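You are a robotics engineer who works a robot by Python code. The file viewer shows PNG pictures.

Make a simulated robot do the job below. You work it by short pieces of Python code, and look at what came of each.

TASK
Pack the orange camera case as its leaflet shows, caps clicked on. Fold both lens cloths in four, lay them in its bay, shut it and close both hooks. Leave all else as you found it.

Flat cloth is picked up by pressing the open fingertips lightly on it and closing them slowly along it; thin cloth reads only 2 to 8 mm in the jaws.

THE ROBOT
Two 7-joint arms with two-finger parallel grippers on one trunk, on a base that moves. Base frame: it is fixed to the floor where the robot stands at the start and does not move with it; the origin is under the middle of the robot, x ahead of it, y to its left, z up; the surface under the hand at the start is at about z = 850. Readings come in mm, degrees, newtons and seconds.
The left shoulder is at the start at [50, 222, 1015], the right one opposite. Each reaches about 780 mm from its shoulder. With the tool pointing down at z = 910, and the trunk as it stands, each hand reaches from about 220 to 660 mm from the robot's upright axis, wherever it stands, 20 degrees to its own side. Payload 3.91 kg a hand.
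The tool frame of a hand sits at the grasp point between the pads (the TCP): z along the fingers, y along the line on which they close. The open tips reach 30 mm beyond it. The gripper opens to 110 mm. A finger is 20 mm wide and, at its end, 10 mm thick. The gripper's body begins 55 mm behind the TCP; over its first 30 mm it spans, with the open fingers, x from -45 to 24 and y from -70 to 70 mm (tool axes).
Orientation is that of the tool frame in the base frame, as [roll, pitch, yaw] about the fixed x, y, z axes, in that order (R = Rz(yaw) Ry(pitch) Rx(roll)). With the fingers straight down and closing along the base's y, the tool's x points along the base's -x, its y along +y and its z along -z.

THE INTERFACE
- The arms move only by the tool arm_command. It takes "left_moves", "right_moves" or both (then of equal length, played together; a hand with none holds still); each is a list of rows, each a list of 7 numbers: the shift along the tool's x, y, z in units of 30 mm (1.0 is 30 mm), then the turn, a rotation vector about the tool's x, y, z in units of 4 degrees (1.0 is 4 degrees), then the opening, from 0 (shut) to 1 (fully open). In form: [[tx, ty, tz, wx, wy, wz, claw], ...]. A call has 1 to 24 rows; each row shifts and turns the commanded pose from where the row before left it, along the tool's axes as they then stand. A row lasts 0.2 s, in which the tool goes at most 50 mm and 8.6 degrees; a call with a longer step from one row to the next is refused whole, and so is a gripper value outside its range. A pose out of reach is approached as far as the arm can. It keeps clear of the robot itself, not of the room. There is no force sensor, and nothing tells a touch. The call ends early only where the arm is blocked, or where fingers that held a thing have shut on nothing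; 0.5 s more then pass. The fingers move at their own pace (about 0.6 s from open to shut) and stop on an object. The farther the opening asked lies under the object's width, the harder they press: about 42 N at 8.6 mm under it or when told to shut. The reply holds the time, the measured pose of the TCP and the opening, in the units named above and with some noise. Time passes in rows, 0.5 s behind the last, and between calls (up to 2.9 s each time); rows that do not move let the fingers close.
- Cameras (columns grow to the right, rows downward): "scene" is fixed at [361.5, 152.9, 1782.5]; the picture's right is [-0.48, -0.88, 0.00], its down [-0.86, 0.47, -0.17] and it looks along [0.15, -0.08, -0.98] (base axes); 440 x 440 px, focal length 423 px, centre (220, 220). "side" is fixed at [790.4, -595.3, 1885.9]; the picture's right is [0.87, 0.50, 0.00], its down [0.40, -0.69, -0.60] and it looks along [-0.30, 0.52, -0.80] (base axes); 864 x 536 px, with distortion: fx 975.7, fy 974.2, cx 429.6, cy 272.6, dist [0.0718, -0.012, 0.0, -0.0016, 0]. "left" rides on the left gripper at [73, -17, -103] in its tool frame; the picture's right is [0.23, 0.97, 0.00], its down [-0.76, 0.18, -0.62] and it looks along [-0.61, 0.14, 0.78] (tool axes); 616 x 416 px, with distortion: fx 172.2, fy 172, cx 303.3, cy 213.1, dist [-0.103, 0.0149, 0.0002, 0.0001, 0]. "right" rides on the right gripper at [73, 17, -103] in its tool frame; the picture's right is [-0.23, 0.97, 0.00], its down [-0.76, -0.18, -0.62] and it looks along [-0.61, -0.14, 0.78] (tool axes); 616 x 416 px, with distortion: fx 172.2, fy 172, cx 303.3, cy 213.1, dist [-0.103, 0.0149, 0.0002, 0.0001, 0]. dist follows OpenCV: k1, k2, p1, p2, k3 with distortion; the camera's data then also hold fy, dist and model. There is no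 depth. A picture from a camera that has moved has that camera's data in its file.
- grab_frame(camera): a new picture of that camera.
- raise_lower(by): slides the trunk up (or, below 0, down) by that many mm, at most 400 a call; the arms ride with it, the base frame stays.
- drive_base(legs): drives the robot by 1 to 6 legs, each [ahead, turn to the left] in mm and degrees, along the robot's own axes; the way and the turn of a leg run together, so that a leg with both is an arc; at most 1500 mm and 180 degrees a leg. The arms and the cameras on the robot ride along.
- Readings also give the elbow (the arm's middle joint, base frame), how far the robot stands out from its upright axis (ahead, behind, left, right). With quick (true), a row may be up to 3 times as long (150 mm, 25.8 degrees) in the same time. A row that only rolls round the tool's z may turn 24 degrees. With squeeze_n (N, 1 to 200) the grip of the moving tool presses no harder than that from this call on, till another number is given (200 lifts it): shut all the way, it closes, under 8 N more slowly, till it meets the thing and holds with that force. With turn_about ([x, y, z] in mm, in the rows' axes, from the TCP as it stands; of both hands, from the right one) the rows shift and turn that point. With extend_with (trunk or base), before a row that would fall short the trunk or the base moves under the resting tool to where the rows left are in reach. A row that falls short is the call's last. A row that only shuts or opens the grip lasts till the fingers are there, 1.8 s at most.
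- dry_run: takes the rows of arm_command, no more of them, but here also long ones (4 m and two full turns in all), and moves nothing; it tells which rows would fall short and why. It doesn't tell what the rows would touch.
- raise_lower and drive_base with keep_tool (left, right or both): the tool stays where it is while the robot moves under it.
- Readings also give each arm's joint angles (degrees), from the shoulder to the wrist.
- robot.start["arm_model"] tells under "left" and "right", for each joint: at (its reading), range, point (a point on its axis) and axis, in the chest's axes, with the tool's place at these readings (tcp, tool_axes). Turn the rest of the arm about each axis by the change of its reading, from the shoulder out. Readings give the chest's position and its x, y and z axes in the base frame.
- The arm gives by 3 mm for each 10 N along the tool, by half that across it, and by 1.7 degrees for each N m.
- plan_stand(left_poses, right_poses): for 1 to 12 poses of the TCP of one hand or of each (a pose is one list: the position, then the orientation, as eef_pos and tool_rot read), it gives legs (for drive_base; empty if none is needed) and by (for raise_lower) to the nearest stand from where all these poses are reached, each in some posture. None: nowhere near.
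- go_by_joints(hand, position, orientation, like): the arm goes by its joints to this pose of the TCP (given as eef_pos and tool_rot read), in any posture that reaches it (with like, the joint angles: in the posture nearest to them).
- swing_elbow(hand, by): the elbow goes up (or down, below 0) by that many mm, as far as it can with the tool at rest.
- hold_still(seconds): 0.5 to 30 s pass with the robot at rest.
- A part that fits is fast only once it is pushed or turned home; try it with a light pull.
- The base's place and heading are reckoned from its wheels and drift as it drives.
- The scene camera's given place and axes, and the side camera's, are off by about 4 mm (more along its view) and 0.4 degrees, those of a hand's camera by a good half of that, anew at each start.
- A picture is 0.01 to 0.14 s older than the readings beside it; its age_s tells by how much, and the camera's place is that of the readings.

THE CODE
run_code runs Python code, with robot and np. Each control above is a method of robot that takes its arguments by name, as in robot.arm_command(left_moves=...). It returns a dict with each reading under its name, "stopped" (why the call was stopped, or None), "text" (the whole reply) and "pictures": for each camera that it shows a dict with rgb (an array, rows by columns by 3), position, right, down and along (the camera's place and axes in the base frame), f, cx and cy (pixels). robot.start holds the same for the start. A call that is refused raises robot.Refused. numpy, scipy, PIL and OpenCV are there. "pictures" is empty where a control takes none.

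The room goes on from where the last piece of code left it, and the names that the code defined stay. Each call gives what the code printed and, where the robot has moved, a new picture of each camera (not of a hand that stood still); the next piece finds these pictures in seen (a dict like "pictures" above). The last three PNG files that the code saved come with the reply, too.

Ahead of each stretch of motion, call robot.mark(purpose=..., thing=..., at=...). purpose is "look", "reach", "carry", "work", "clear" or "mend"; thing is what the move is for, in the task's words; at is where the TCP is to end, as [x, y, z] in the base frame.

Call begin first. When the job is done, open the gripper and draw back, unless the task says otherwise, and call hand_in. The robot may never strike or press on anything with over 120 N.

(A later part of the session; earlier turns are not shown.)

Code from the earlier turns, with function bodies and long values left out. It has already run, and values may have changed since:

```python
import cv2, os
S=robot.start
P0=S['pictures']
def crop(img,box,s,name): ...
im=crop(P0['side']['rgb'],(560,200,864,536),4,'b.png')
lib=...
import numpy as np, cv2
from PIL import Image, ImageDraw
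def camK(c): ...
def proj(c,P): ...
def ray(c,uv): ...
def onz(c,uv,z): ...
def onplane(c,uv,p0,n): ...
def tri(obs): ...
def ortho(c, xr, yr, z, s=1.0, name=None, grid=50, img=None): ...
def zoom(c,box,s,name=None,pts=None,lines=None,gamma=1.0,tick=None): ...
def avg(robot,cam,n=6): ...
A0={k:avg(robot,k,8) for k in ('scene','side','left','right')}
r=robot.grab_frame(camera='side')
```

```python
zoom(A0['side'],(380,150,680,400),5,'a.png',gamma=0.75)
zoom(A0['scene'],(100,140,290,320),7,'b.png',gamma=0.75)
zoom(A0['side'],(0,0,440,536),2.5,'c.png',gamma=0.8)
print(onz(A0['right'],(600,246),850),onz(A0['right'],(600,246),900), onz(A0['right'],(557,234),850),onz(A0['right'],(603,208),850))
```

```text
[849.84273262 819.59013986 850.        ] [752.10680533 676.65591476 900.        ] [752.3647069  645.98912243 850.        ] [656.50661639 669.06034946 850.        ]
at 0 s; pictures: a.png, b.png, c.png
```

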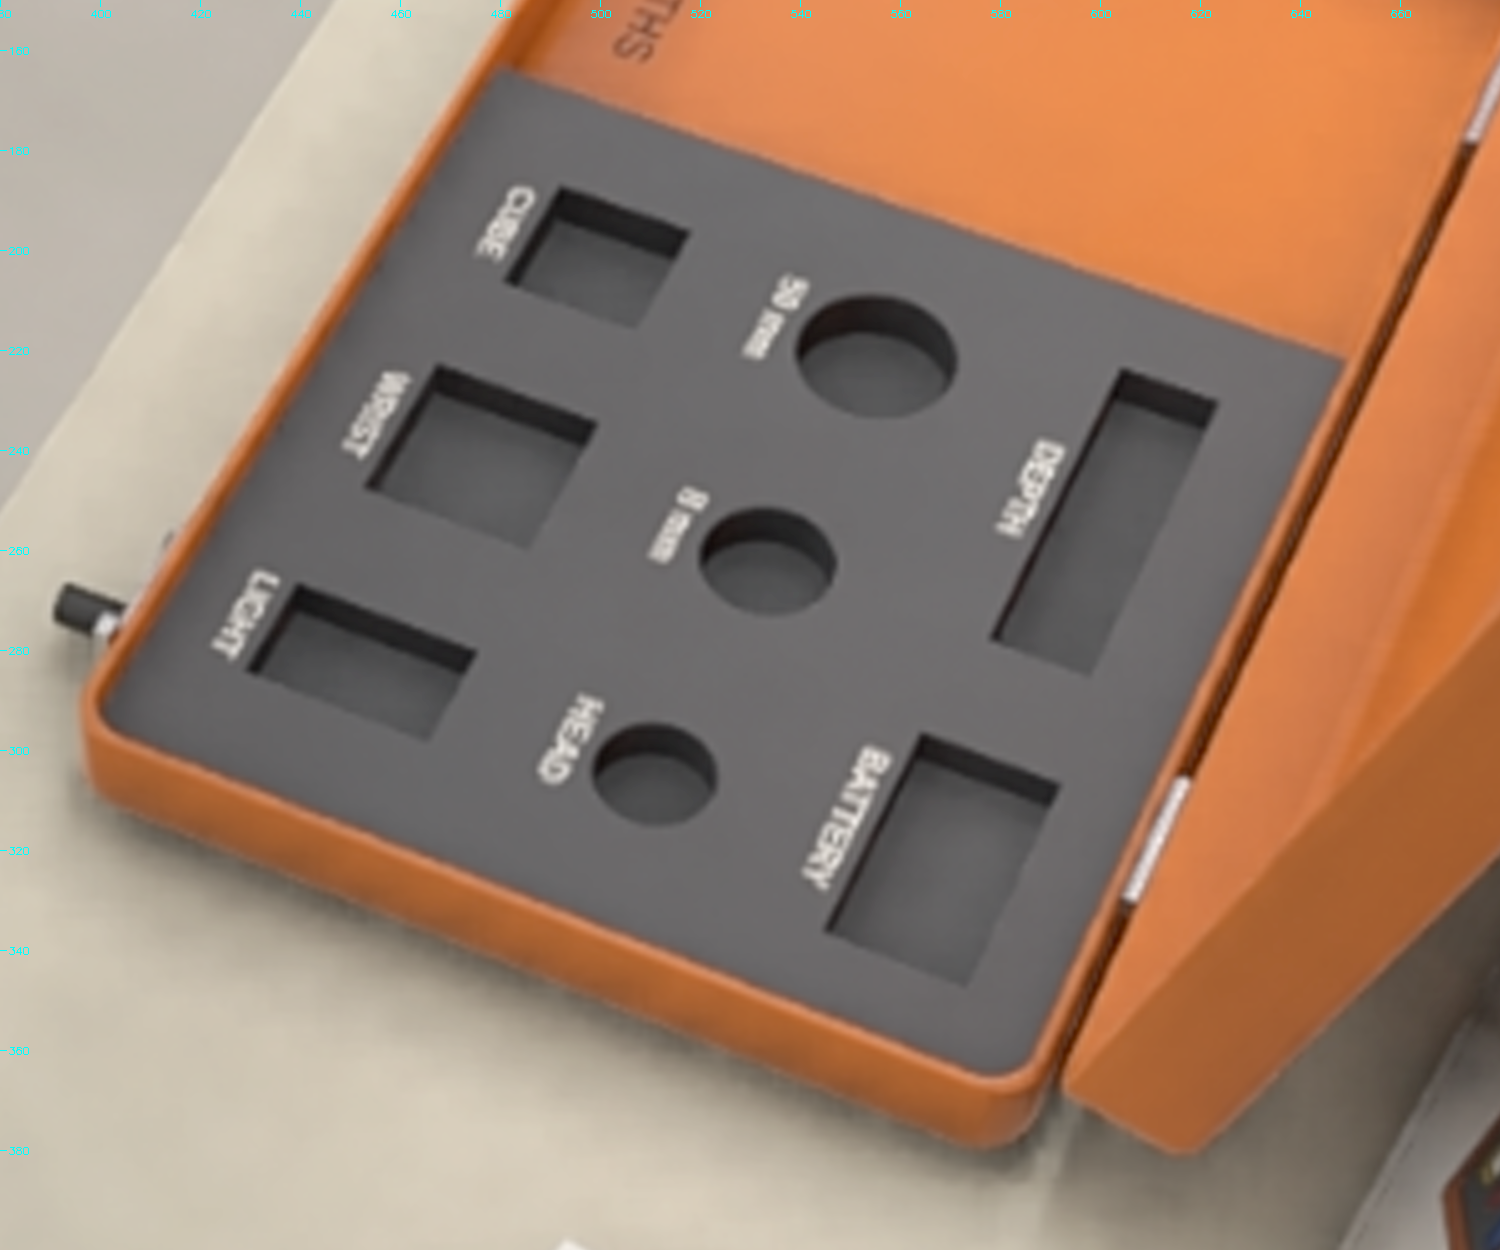

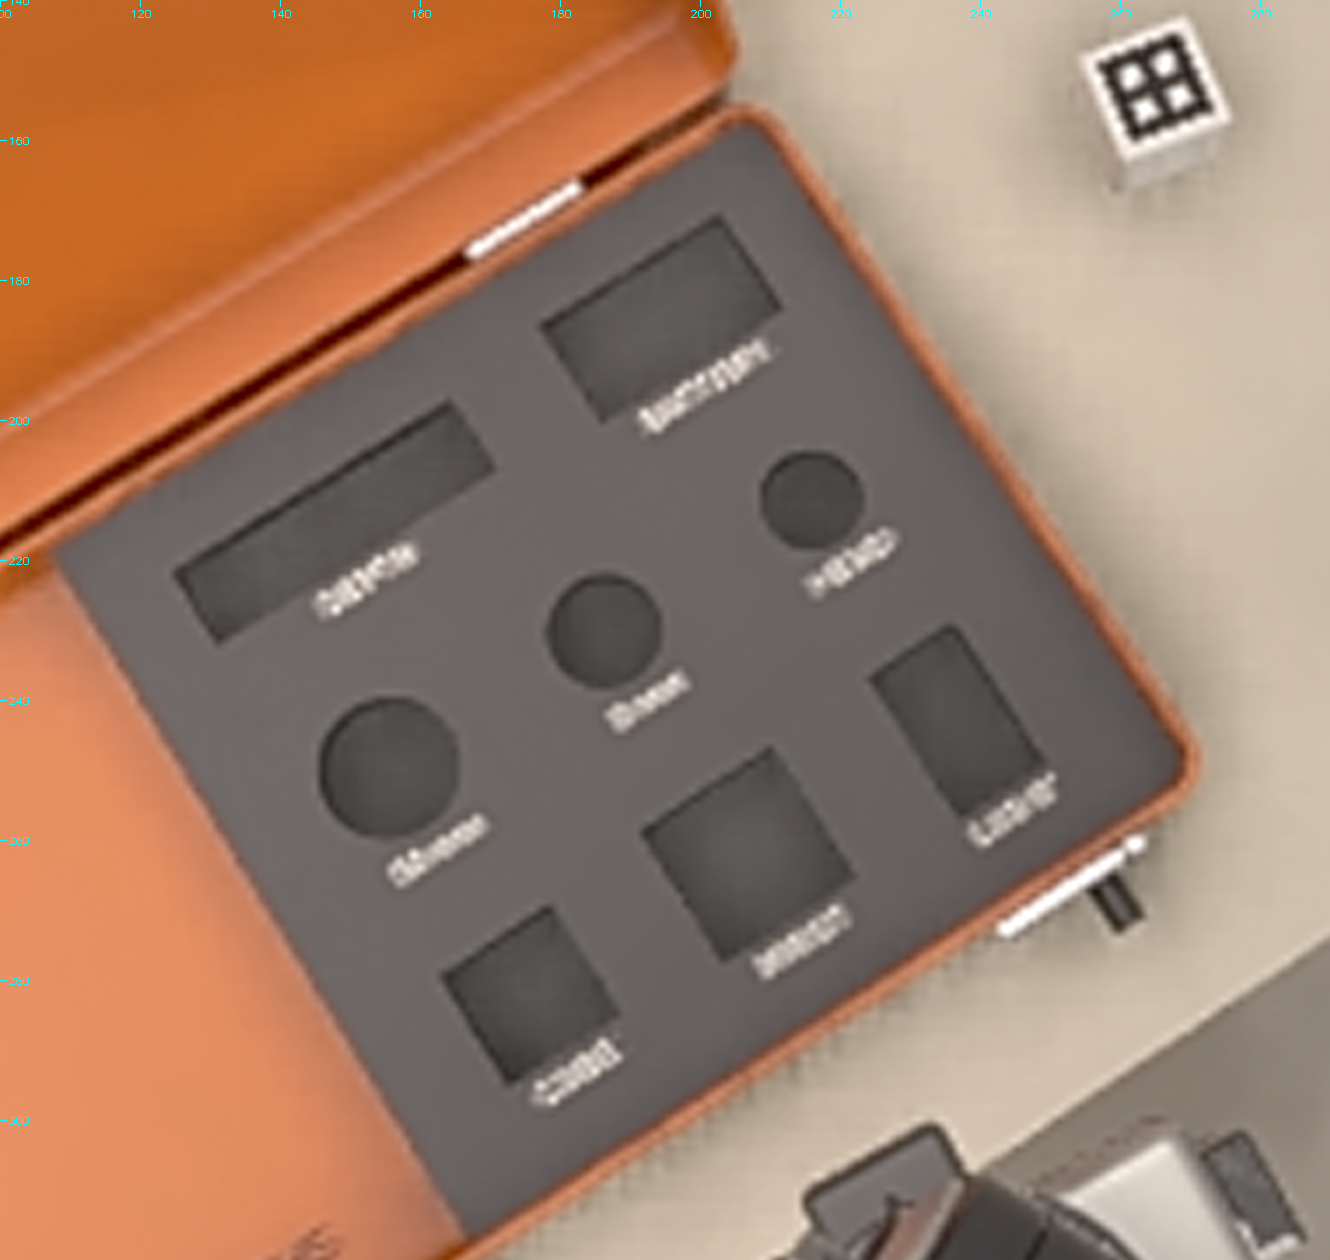

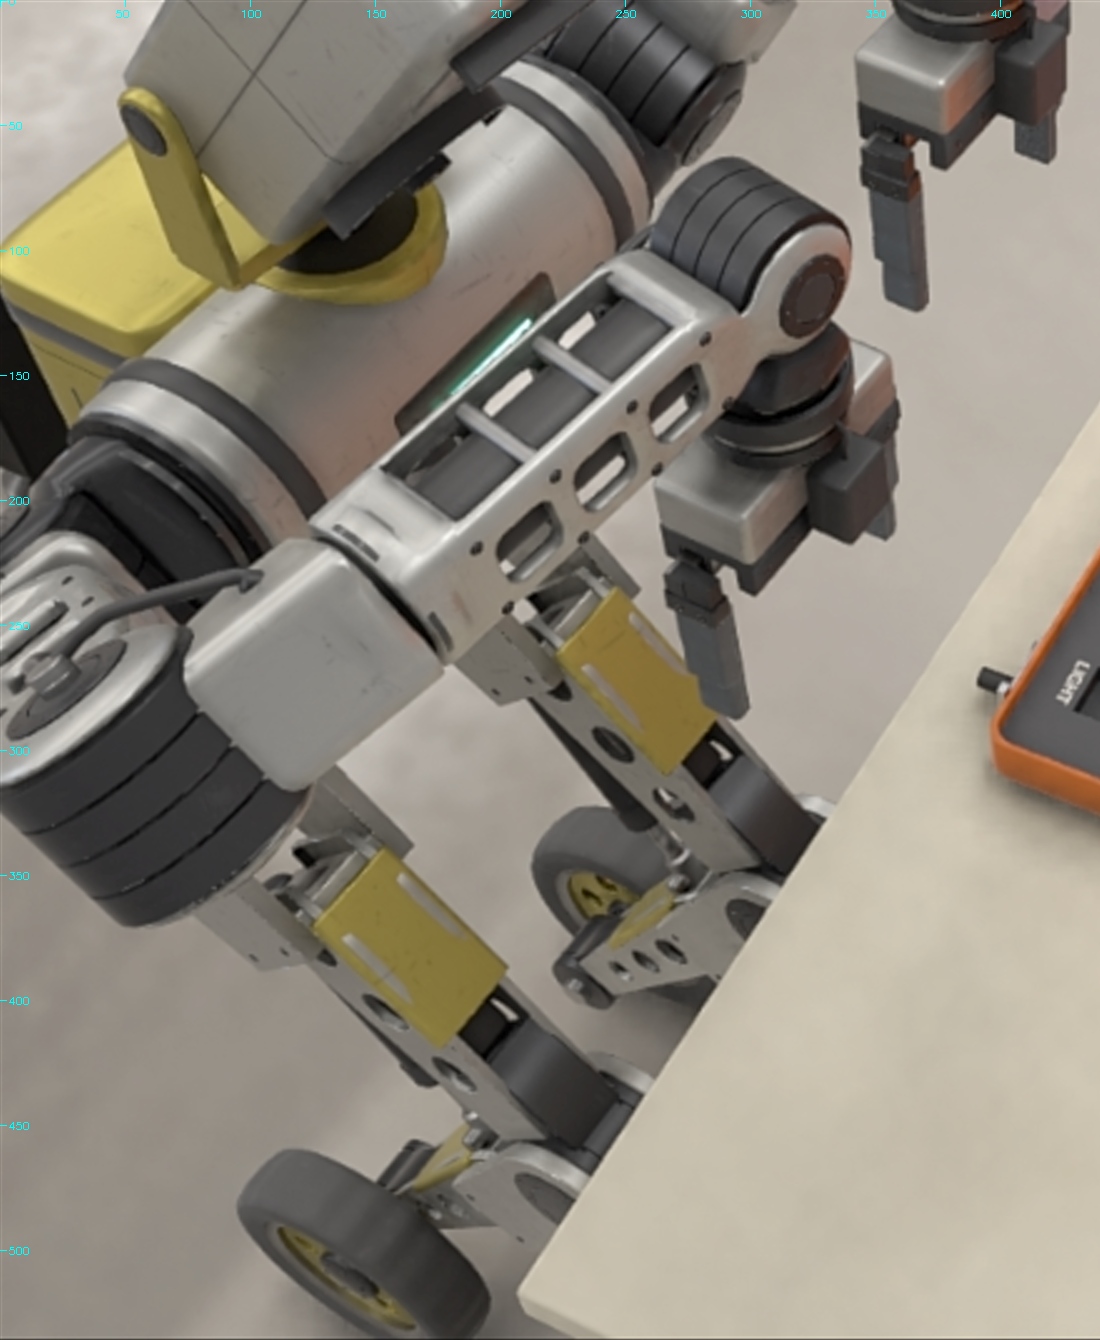

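```python
np.set_printoptions(precision=1,suppress=True,linewidth=160)
sd={'cube':[(558,187),(690,231),(637,329),(505,282)],'wrist':[(436,364),(598,421),(528,550),(365,487)],'light':[(297,585),(477,651),(429,741),(246,671)],'depth':[(1122,368),(1219,402),(1090,676),(991,637)],'batt':[(922,733),(1061,785),(965,987),(824,931)],'l50':[(877,356)],'l8':[(768,561)],'head':[(655,774)]}
sc={'cube':[(508,1086),(441,974),(552,905),(620,1015)],'wrist':[(722,963),(641,831),(772,746),(856,876)],'light':[(961,822),(869,678),(953,623),(1046,767)],'depth':[(218,646),(174,572),(451,399),(496,468)],'batt':[(602,424),(540,325),(721,212),(783,310)],'l50':[(389,767)],'l8':[(605,631)],'head':[(812,499)]}
PK={}
for k in sd:
    ps=[]
    for a,b in zip(sd[k],sc[k]):
        p,e=tri([(A0['side'],np.array([380,150])+np.array(a)/5),(A0['scene'],np.array([100,140])+np.array(b)/7)])
        ps.append(p); print(k,p,np.round(e,1))
    ps=np.array(ps);PK[k]=ps
    if len(ps)==4:
        ex=((ps[1]-ps[0])+(ps[2]-ps[3]))/2; ey=((ps[0]-ps[3])+(ps[1]-ps[2]))/2
        print('  centre',ps.mean(0),'size',np.linalg.norm(ex[:2]).round(1),np.linalg.norm(ey[:2]).round(1),'ang',np.degrees(np.arctan2(ex[1],ex[0])).round(1),np.degrees(np.arctan2(-ey[0],ey[1])).round(1))
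zoom(A0['left'],(210,135,440,260),6,'a.png',gamma=0.8,lines=[np.vstack([v,v[:1]]) for v in PK.values() if len(v)==4],pts=[v[0] for v in PK.values() if len(v)==1])
zoom(A0['right'],(340,110,520,250),7,'b.png',gamma=0.8,lines=[np.vstack([v,v[:1]]) for v in PK.values() if len(v)==4],pts=[v[0] for v in PK.values() if len(v)==1])
zoom(A0['side'],(560,0,864,400),3.5,'c.png',gamma=0.8)
```

```text
cube [408.6 241.9 873.4] [0.3 0.3]
cube [448.2 244.1 874.9] [0.5 0.5]
cube [451.  205.2 874.4] [1.2 1.2]
cube [411.7 202.6 874. ] [1.2 1.2]
  centre [429.9 223.4 874.2] size 39.5 39.2 ang 3.5 4.4
wrist [410.  167.7 874.1] [0.5 0.5]
wrist [457.4 170.5 875.5] [0.8 0.8]
wrist [461.3 122.9 874.7] [1. 1.]
wrist [414.  119.6 875.4] [1.1 1.1]
  centre [435.7 145.2 874.9] size 47.5 48.0 ang 3.7 4.7
light [413.4  83.5 873.1] [1.5 1.5]
light [465.4  86.7 875.2] [1.1 1.1]
light [468.1  55.5 874.8] [1.2 1.2]
light [415.7  52.3 873.3] [1.6 1.6]
  centre [440.6  69.5 874.1] size 52.4 31.2 ang 3.5 4.6
depth [571.2 258.4 874. ] [0.7 0.7]
depth [598.5 260.  874.4] [0.7 0.7]
depth [606.  158.9 874.3] [0.7 0.7]
depth [579.1 156.7 875.8] [0.6 0.6]
  centre [588.7 208.5 874.6] size 27.2 101.7 ang 3.9 4.3
batt [576.1 121.1 874.1] [0.8 0.8]
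batt [613.6 123.2 874.9] [0.8 0.8]
batt [618.4  55.6 875.5] [0.7 0.7]
batt [581.   53.6 874.7] [0.8 0.8]
  centre [597.3  88.4 874.8] size 37.5 67.7 ang 3.1 4.1
l50 [512.1 229.2 874.4] [0.7 0.7]
l8 [517.6 151.1 874.5] [0.8 0.8]
head [523.2  74.9 875.2] [0.9 0.9]
at 0 s; pictures: a.png, b.png, c.png
```

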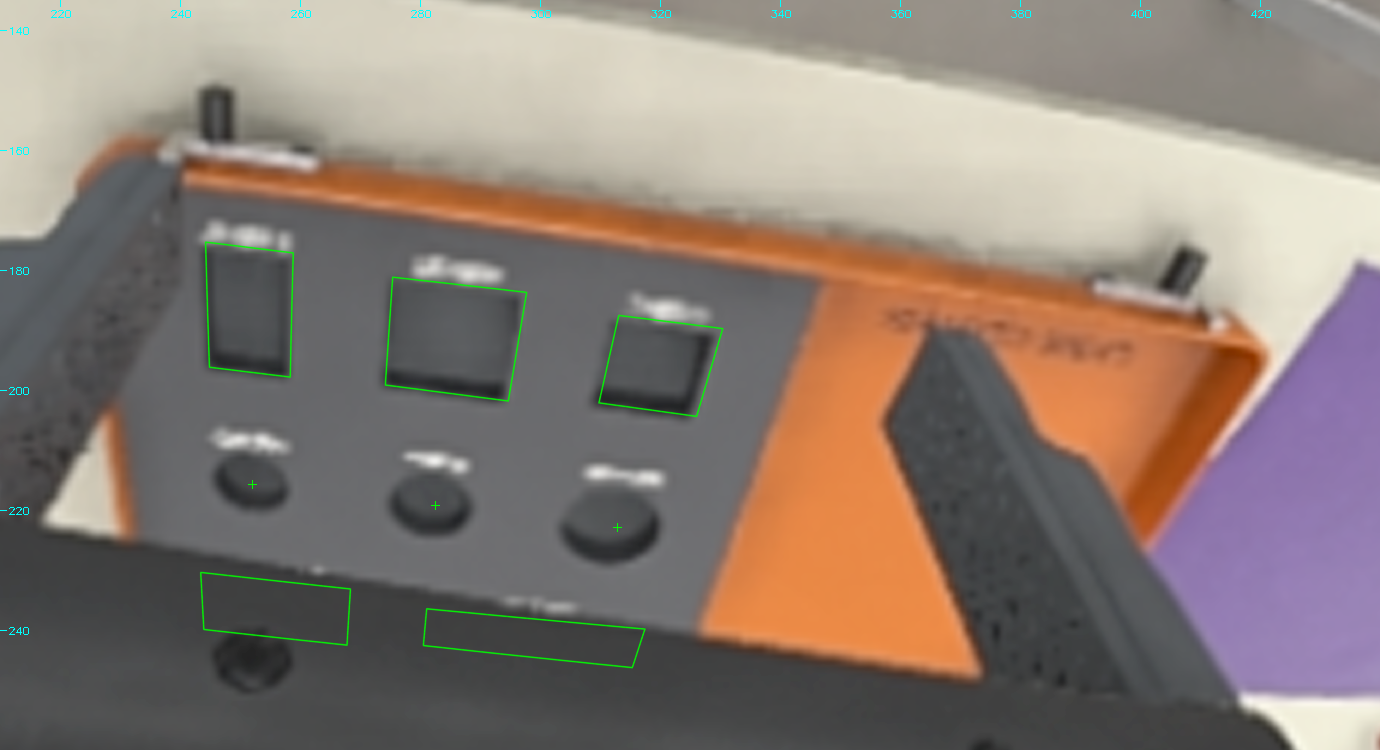

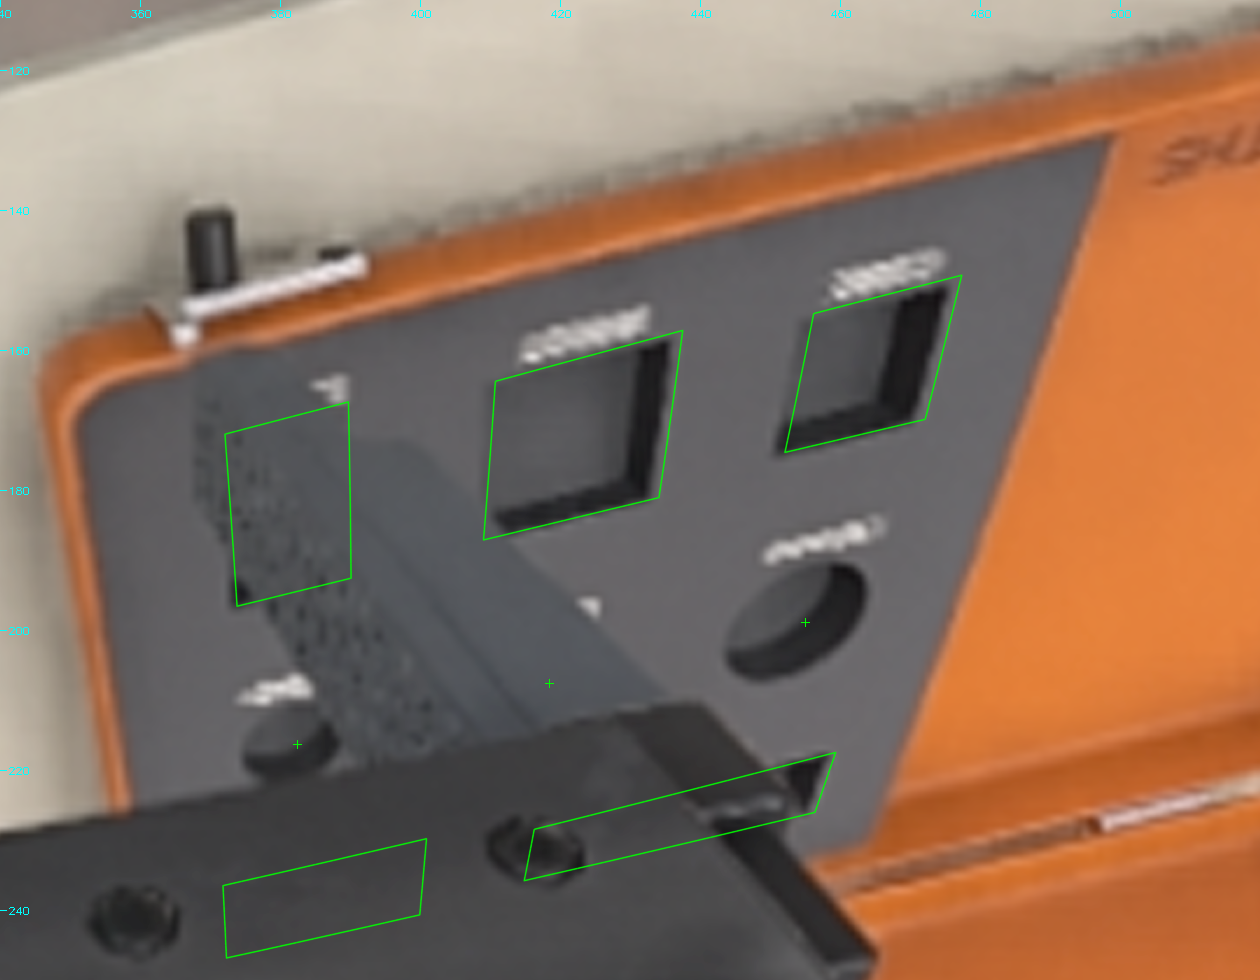

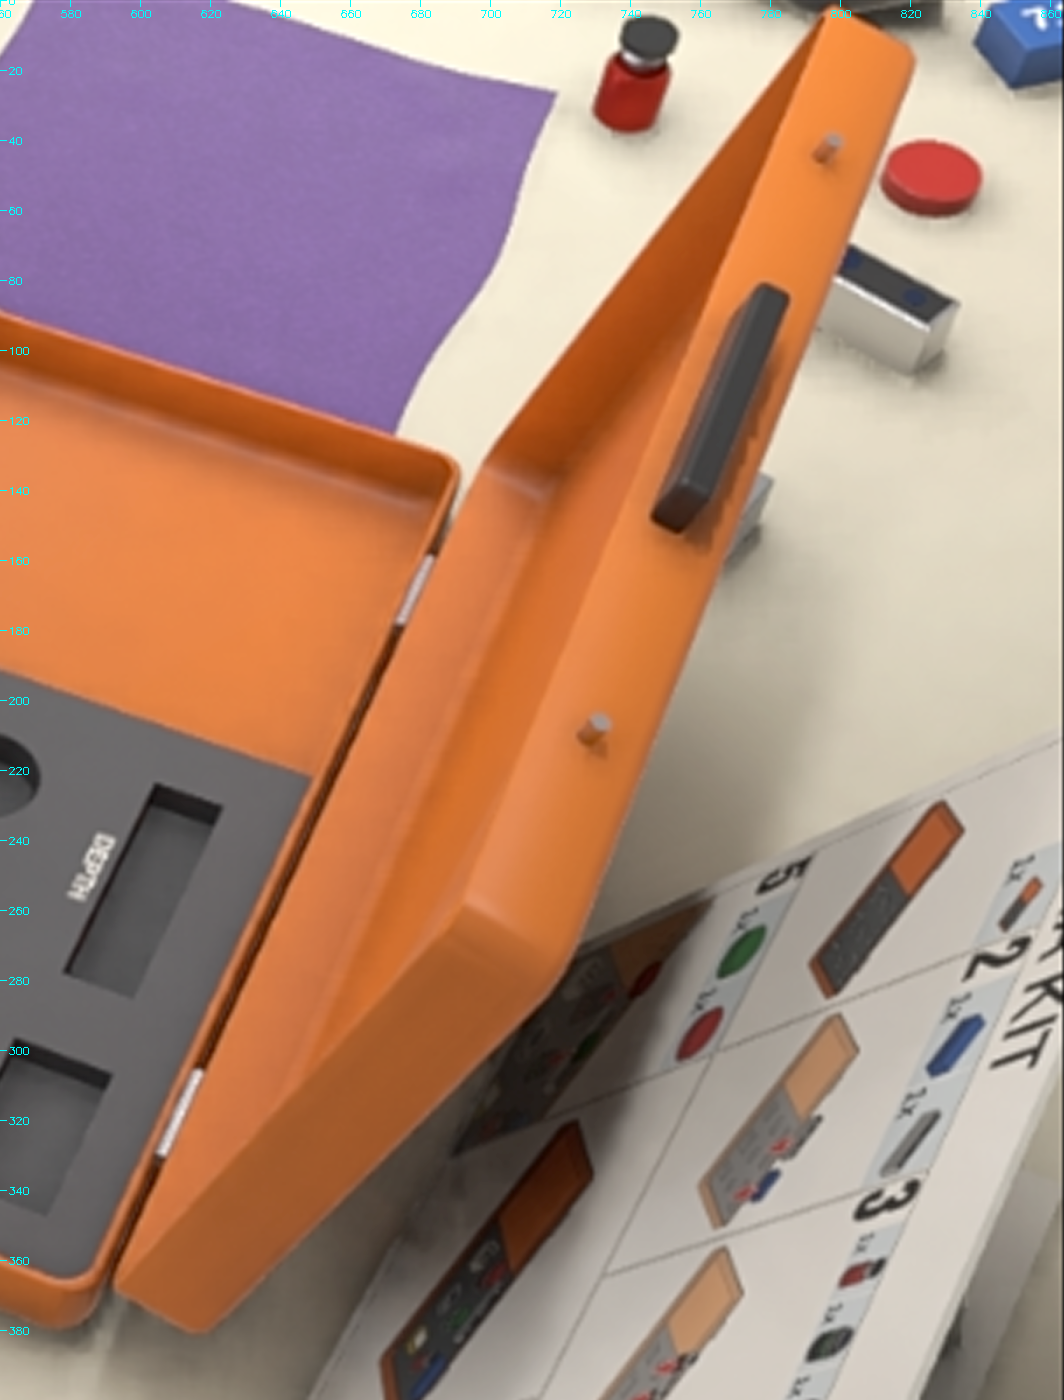

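```python
s=A0['side'];c=A0['scene']
def S3(a): return np.array([560,0])+np.array(a)/3.5
print('pin tip R',tri([(s,S3((600,722))),(c,(131.0,82.5))]))
print('pin base R',tri([(s,S3((587,737))),(c,(132.0,86))]))
print('hinge R1',tri([(s,(616.3,305.5)),(c,(166.7,176))]))
print('hinge R2',tri([(s,(606.3,330)),(c,(183,166.6))]))
print('cube top',tri([(s,(497,416)),(c,(265,152.2))]))
zoom(c,(0,40,220,280),5,'a.png',gamma=0.8)
zoom(c,(0,230,200,440),5,'b.png',gamma=0.8)
zoom(s,(440,370,560,470),9,'c.png',gamma=0.8)
```

```text
pin tip R (array([ 730.1,  116.4, 1141.7]), [0.3214666587440613, 0.32146665874417163])
pin base R (array([ 728.3,  117.2, 1133.4]), [0.11643227977291162, 0.11643227977309978])
hinge R1 (array([641.4, 132.3, 886.9]), [0.0012765957970848846, 0.0012765957972142171])
hinge R2 (array([644.4,  91.6, 886.4]), [1.2600330709389087, 1.2600330709389225])
cube top (array([584.6, -82.5, 889.9]), [0.4266322327074825, 0.42663223270740247])
at 0 s; pictures: a.png, b.png, c.png
```

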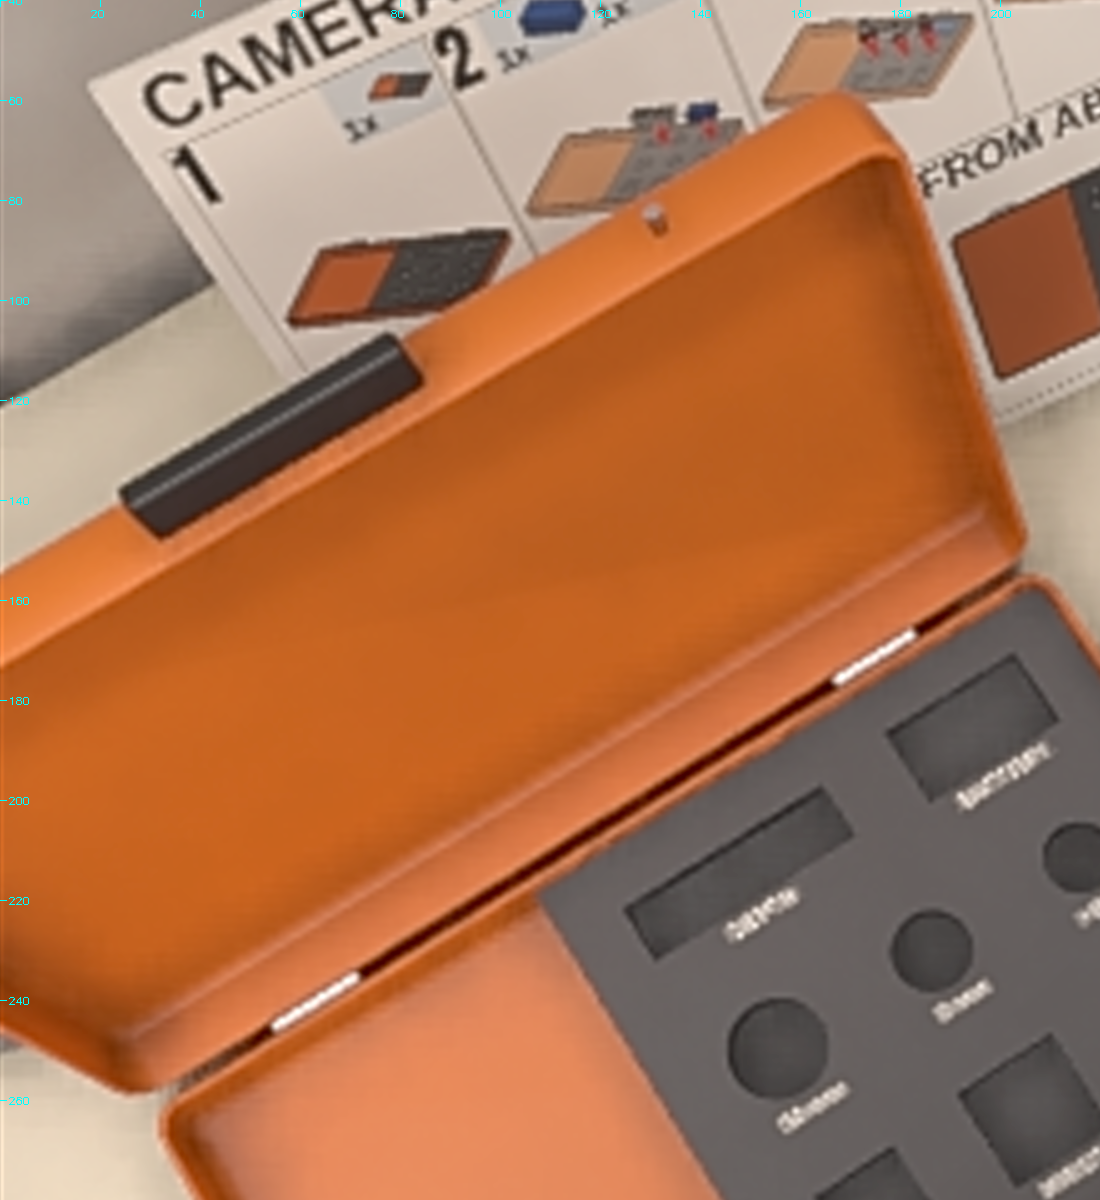

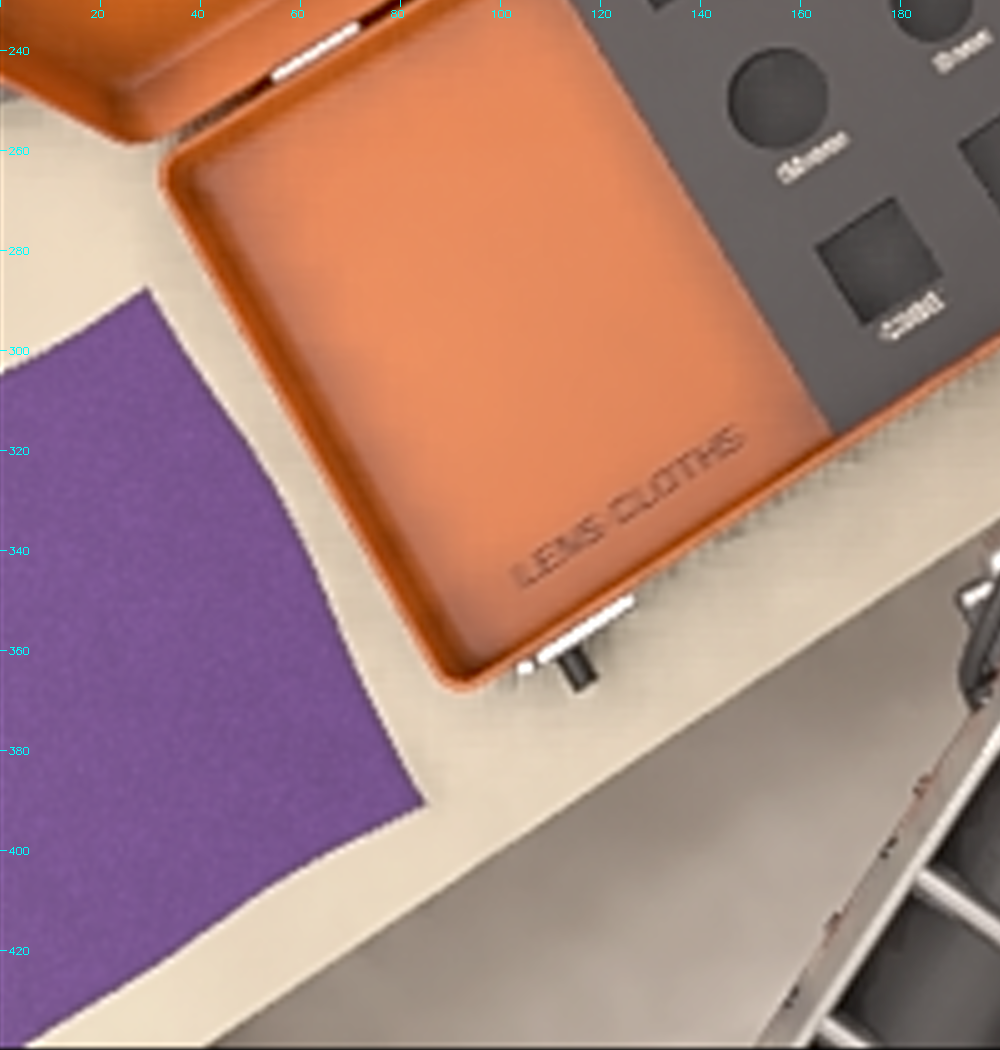

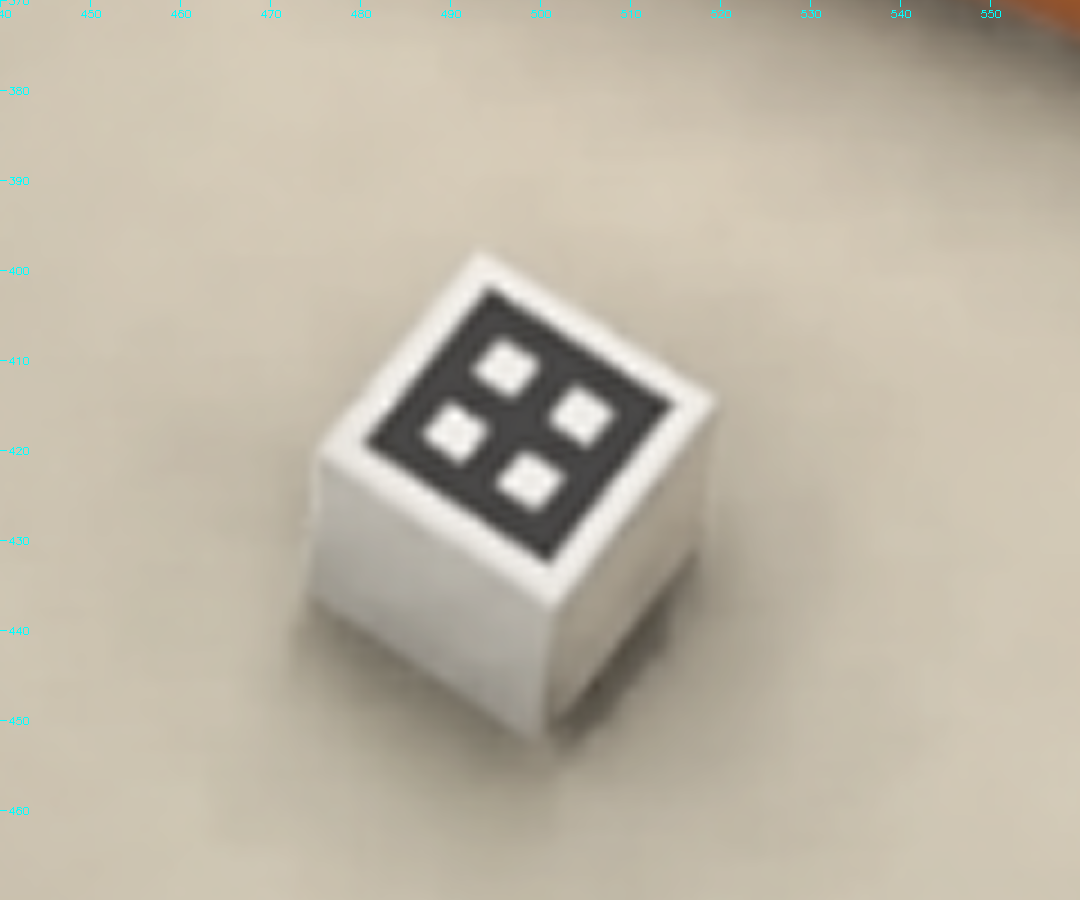

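```python
def C9(a): return np.array([440,370])+np.array(a)/9
top=[C9(p) for p in [(480,252),(718,398),(553,603),(320,450)]]
zt=889.9
T=np.array([onz(s,p,zt) for p in top]);print(T,[np.linalg.norm(T[i]-T[i-1]).round(1) for i in range(4)])
# bottom of near corner
for z in (850,852,854): print(z,proj(s,[T[2][0],T[2][1],z])*9-np.array([440,370])*9)
def SC(a,o): return np.array(o)+np.array(a)/5
print('cloth corner near', tri([(c,SC((426,802),(0,230))),(s,(519.5,73.5))]))
print('table corner', onz(s,(208,518),850), onz(c,(410,197),850))
print('handle R top corners', tri([(c,SC((392,334),(0,40))),(s,S3((700,490)))]), tri([(c,SC((423,380),(0,40))),(s,S3((653,516)))]))
print('handle L', tri([(c,SC((121,490),(0,40))),(s,S3((765,285)))]))
print('lid rim R corner', tri([(c,SC((897,152),(0,40))),(s,S3((468,898)))]))
print('leaflet low R', tri([(c,(260.5,96.5)),(s,(580,530))]))
print('hinge L', tri([(c,SC((272,1030),(0,40))),(s,S3((431,556)))]),tri([(c,SC((358,976),(0,40))),(s,S3((401,624)))]))
print('green cap',onz(c,(258.6,33.2),862))
arm = r'''
class Arm:
    def __init__(s,m):
        s.q0=np.array(m['at']);s.rng=np.array(m['range']);s.pt=np.array(m['point']);s.ax=np.array(m['axis']);s.ax/=np.linalg.norm(s.ax,axis=1)[:,None]
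        s.tcp=np.array(m['tcp']);R=np.array(m['tool_axes']).T;U,_,Vt=np.linalg.svd(R);s.R=U@Vt
    def fk(s,q,full=False):
        R=np.eye(3);t=np.zeros(3);pts=[];axs=[]
        for i in range(7):
            p=R@s.pt[i]+t;a=R@s.ax[i];pts.append(p);axs.append(a)
            th=np.radians(q[i]-s.q0[i]);K=np.array([[0,-a[2],a[1]],[a[2],0,-a[0]],[-a[1],a[0],0]])
            Ri=np.eye(3)+np.sin(th)*K+(1-np.cos(th))*K@K
            R=Ri@R;t=Ri@(t-p)+p
        P=R@s.tcp+t;Rt=R@s.R
        return (P,Rt,np.array(pts),np.array(axs)) if full else (P,Rt)
    def ik(s,P,R,q,it=60,marg=2):
        q=np.array(q,float);lo=s.rng[:,0]+marg;hi=s.rng[:,1]-marg
        for k in range(it):
            p,r,pts,axs=s.fk(q,True)
            e=np.r_[P-p,200*Rot.from_matrix(R@r.T).as_rotvec()]
            if np.linalg.norm(e)<0.2:break
            J=np.vstack([np.cross(axs,p-pts).T,200*axs.T])
            act=np.ones(7,bool)
            for _ in range(3):
                Ja=J*act;dq=np.degrees(Ja.T@np.linalg.solve(Ja@Ja.T+100*np.eye(6),e))
                bad=((q<=lo+1e-6)&(dq<0))|((q>=hi-1e-6)&(dq>0))
                if not (bad&act).any():break
                act&=~bad
            m=np.abs(dq).max()
            if m>15:dq*=15/m
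            q=np.clip(q+dq,lo,hi)
        return q,np.linalg.norm(e)
'''
open('arm.py','w').write(arm);exec(arm)
AR={h:Arm(S['arm_model'][h]) for h in ('left','right')}
for h in AR: print(AR[h].fk(np.zeros(7),True))
```

```text
[[ 570.4  -63.4  889.9]
 [ 606.6  -67.1  889.9]
 [ 601.7 -103.5  889.9]
 [ 566.1  -99.1  889.9]] [np.float64(36.0), np.float64(36.5), np.float64(36.8), np.float64(35.9)]
850 [535.1 748.1]
852 [536. 741.]
854 [536.9 733.9]
cloth corner near (array([324.7, 496.2, 848.9]), [1.1755511302618216, 1.1755511302618005])
table corner [ 356.8 -334.3  850. ] [ 344.6 -327.8  850. ]
handle R top corners (array([ 726. ,  208.5, 1152.9]), [0.40263309484025356, 0.4026330948404077]) (array([ 716. ,  208. , 1137.3]), [0.30155197705598014, 0.3015519770558045])
handle L (array([ 715.9,  303.2, 1156. ]), [2.4933829720954646, 2.493382972095407])
lid rim R corner (array([ 717.2,   38. , 1137.1]), [4.102109568165229, 4.102109568165248])
leaflet low R (array([ 718.8, -147.7,  858.5]), [3.884298136258946, 3.884298136259269])
hinge L (array([621. , 414. , 884.2]), [0.4201592243939516, 0.42015922439395564]) (array([624.3, 371.7, 885.6]), [0.734074404019839, 0.7340744040195591])
green cap [ 857.  -224.8  862. ]
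(array([  50. ,  222.2, -775.6]), array([[-1.,  0., -0.],
       [ 0.,  1., -0.],
       [ 0., -0., -1.]]), array([[  50. ,  157.8,    0. ],
       [  50. ,  222.2,    0. ],
       [  50. ,  222.2,  -89.3],
       [  70.1,  222.2, -297.6],
       [  50.1,  222.2, -389.7],
       [  50. ,  222.1, -585.6],
       [  50. ,  222.1, -640.6]]), array([[ 0., -1.,  0.],
       [ 1.,  0.,  0.],
       [-0.,  0.,  1.],
       [ 0., -1.,  0.],
       [ 0.,  0.,  1.],
       [-0., -1.,  0.],
       [ 0.,  0.,  1.]]))
(array([  50.1, -222.2, -775.6]), array([[-1., -0.,  0.],
       [-0.,  1., -0.],
       [-0., -0., -1.]]), array([[  50. , -157.8,    0. ],
       [  50. , -222.2,    0. ],
       [  50. , -222.2,  -89.3],
       [  70. , -222.2, -297.6],
       [  50. , -222.2, -389.8],
       [  50. , -222.2, -585.6],
       [  50. , -222.3, -640.6]]), array([[ 0., -1.,  0.],
       [-1.,  0.,  0.],
       [-0., -0., -1.],
       [ 0., -1.,  0.],
       [ 0., -0., -1.],
       [ 0., -1.,  0.],
       [ 0., -0., -1.]]))
at 0 s; pictures: none, as the robot has not moved
```

```python
zoom(s,(770,300,864,440),9,'a.png',gamma=0.6)
zoom(c,(200,0,440,220),5,'b.png',gamma=0.8)
zoom(A0['right'],(0,0,616,260),2.4,'c.png',gamma=0.8)
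print('knee R',tri([(A0['left'],(237,50)),(A0['right'],(272,62))]))
print('knee L',tri([(A0['left'],(303,66)),(A0['right'],(343,43))]))
print('leg R',tri([(A0['left'],(228,96)),(A0['right'],(266,117))]))
print('leg L', onz(A0['left'],(417,133),0),onz(A0['left'],(436,121),0), onz(A0['right'],(480,55),0),onz(A0['right'],(511,20),0),onz(A0['right'],(131,83),0))
print('chest led',tri([(s,(196,143)),(c,(360,386))]))
```

```text
knee R (array([ 169.4, -125.5,  393.4]), [0.45397958884806705, 0.4539795888481343])
knee L (array([170.1, 123.1, 390.2]), [0.4481073285642668, 0.44810732856424207])
leg R (array([ 375.3, -287.9,   25.2]), [1.879248679397763, 1.8792486793977408])
leg L [299.9 956.7   0. ] [ 191.  1043.3    0. ] [297.  949.3   0. ] [ 194.7 1039.7    0. ] [  -34.  -1008.5     0. ]
chest led (array([ 104.7,   14.1, 1005.6]), [1.106113232416949, 1.1061132324170524])
at 0 s; pictures: a.png, b.png, c.png
```

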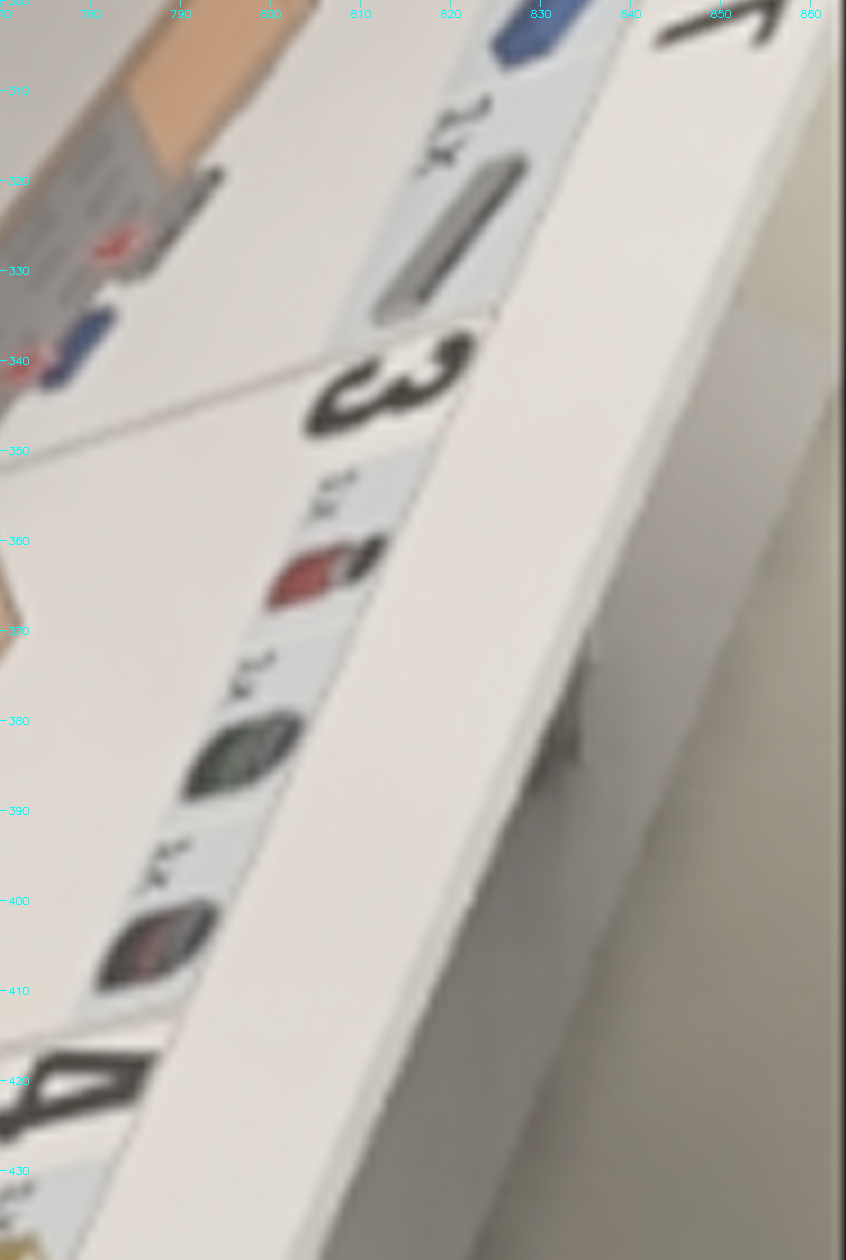

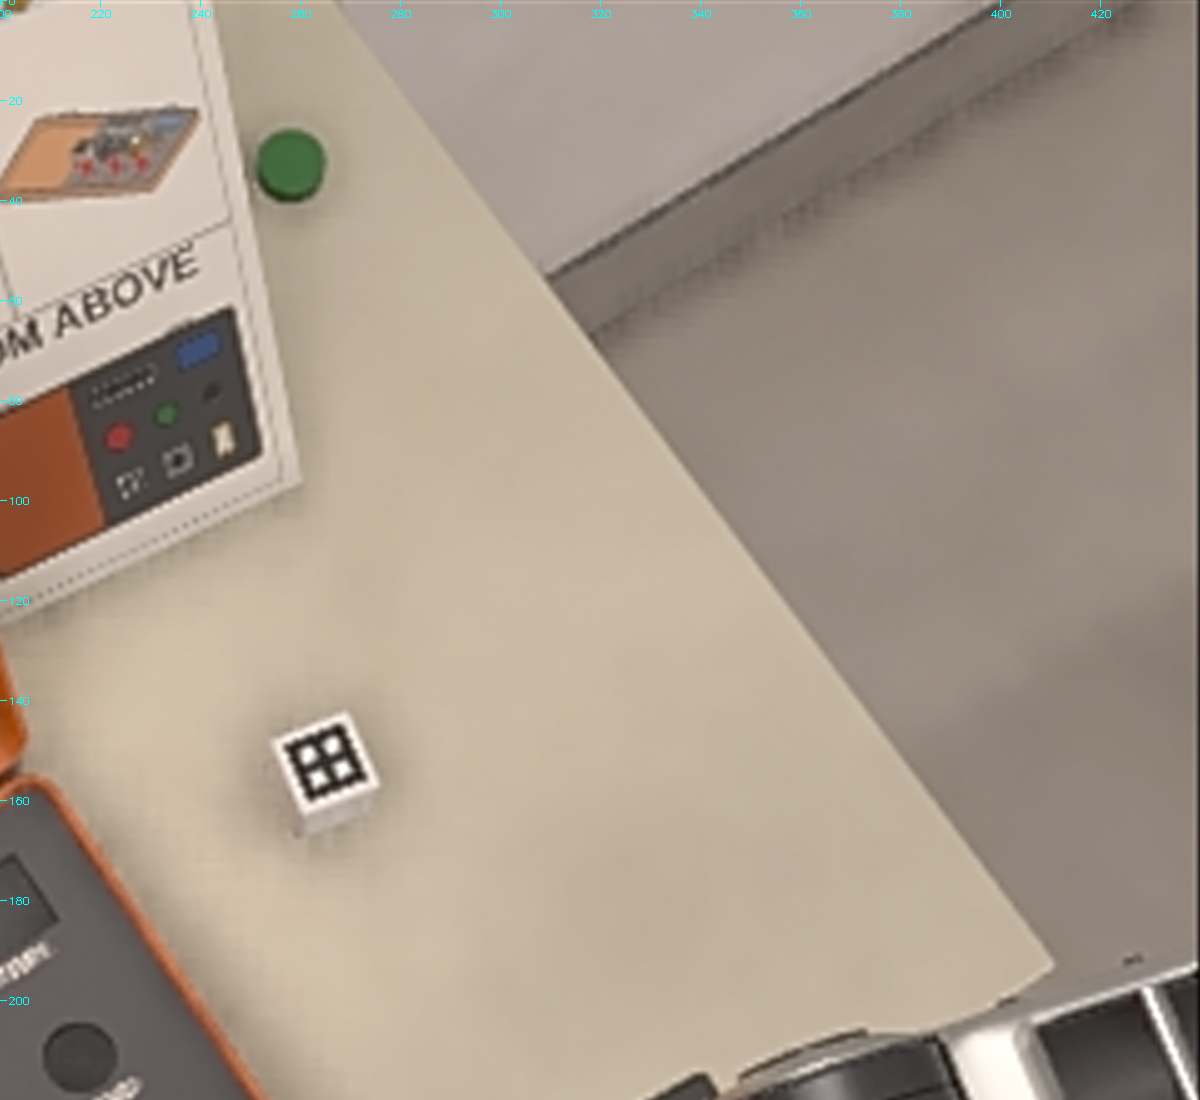

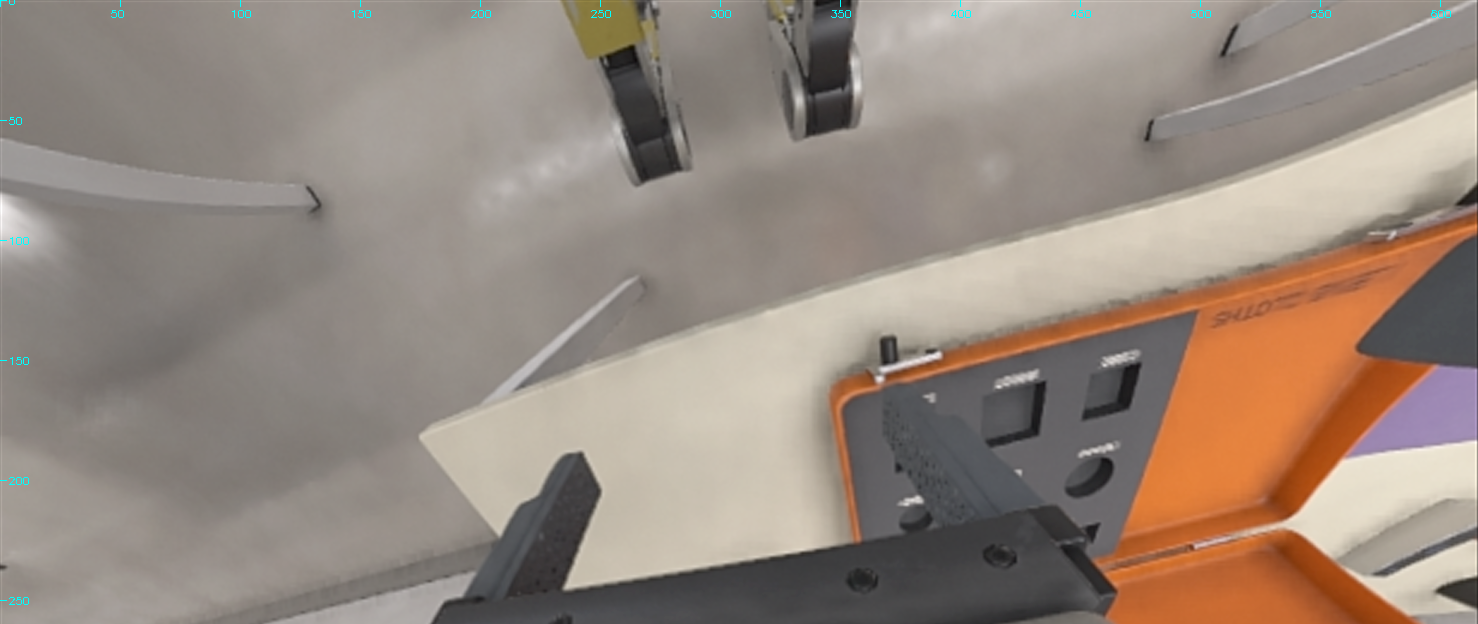

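```python
zoom(c,(230,260,440,440),5,'a.png',gamma=0.7)
box=lambda x0,x1,y0,y1,z:[[x0,y0,z],[x1,y0,z],[x1,y1,z],[x0,y1,z],[x0,y0,z]]
zoom(s,(0,0,440,536),2.5,'b.png',gamma=0.8,lines=[[[0,0,0],[0,0,1200]],[[50,-222,1015],[50,222,1015]],[[0,-125,700],[0,125,700]],[[0,-125,700],[170,-125,390],[0,-125,100],[0,-200,100]],[[0,125,700],[170,125,390],[0,125,100],[0,200,100]],box(-290,-90,-120,120,1050)])
r=robot.plan_stand(left_poses=[[735,880,890,180,0,180],[597,88,900,180,0,180]])
print(r['text'])
r=robot.plan_stand(left_poses=[[735,880,890,180,0,180],[597,88,900,180,0,180],[700,680,890,180,0,180],[400,840,890,180,0,180],[440,70,900,180,0,180]])
print(r['text'])
```

```text
legs: [[0.0, 82.9], [604.7, 0.0], [0.0, -172.9]]
by: 100.0
legs: [[0.0, 82.9], [604.7, 0.0], [0.0, -172.9]]
by: 100.0
at 0 s; pictures: scene, side, a.png, b.png
```

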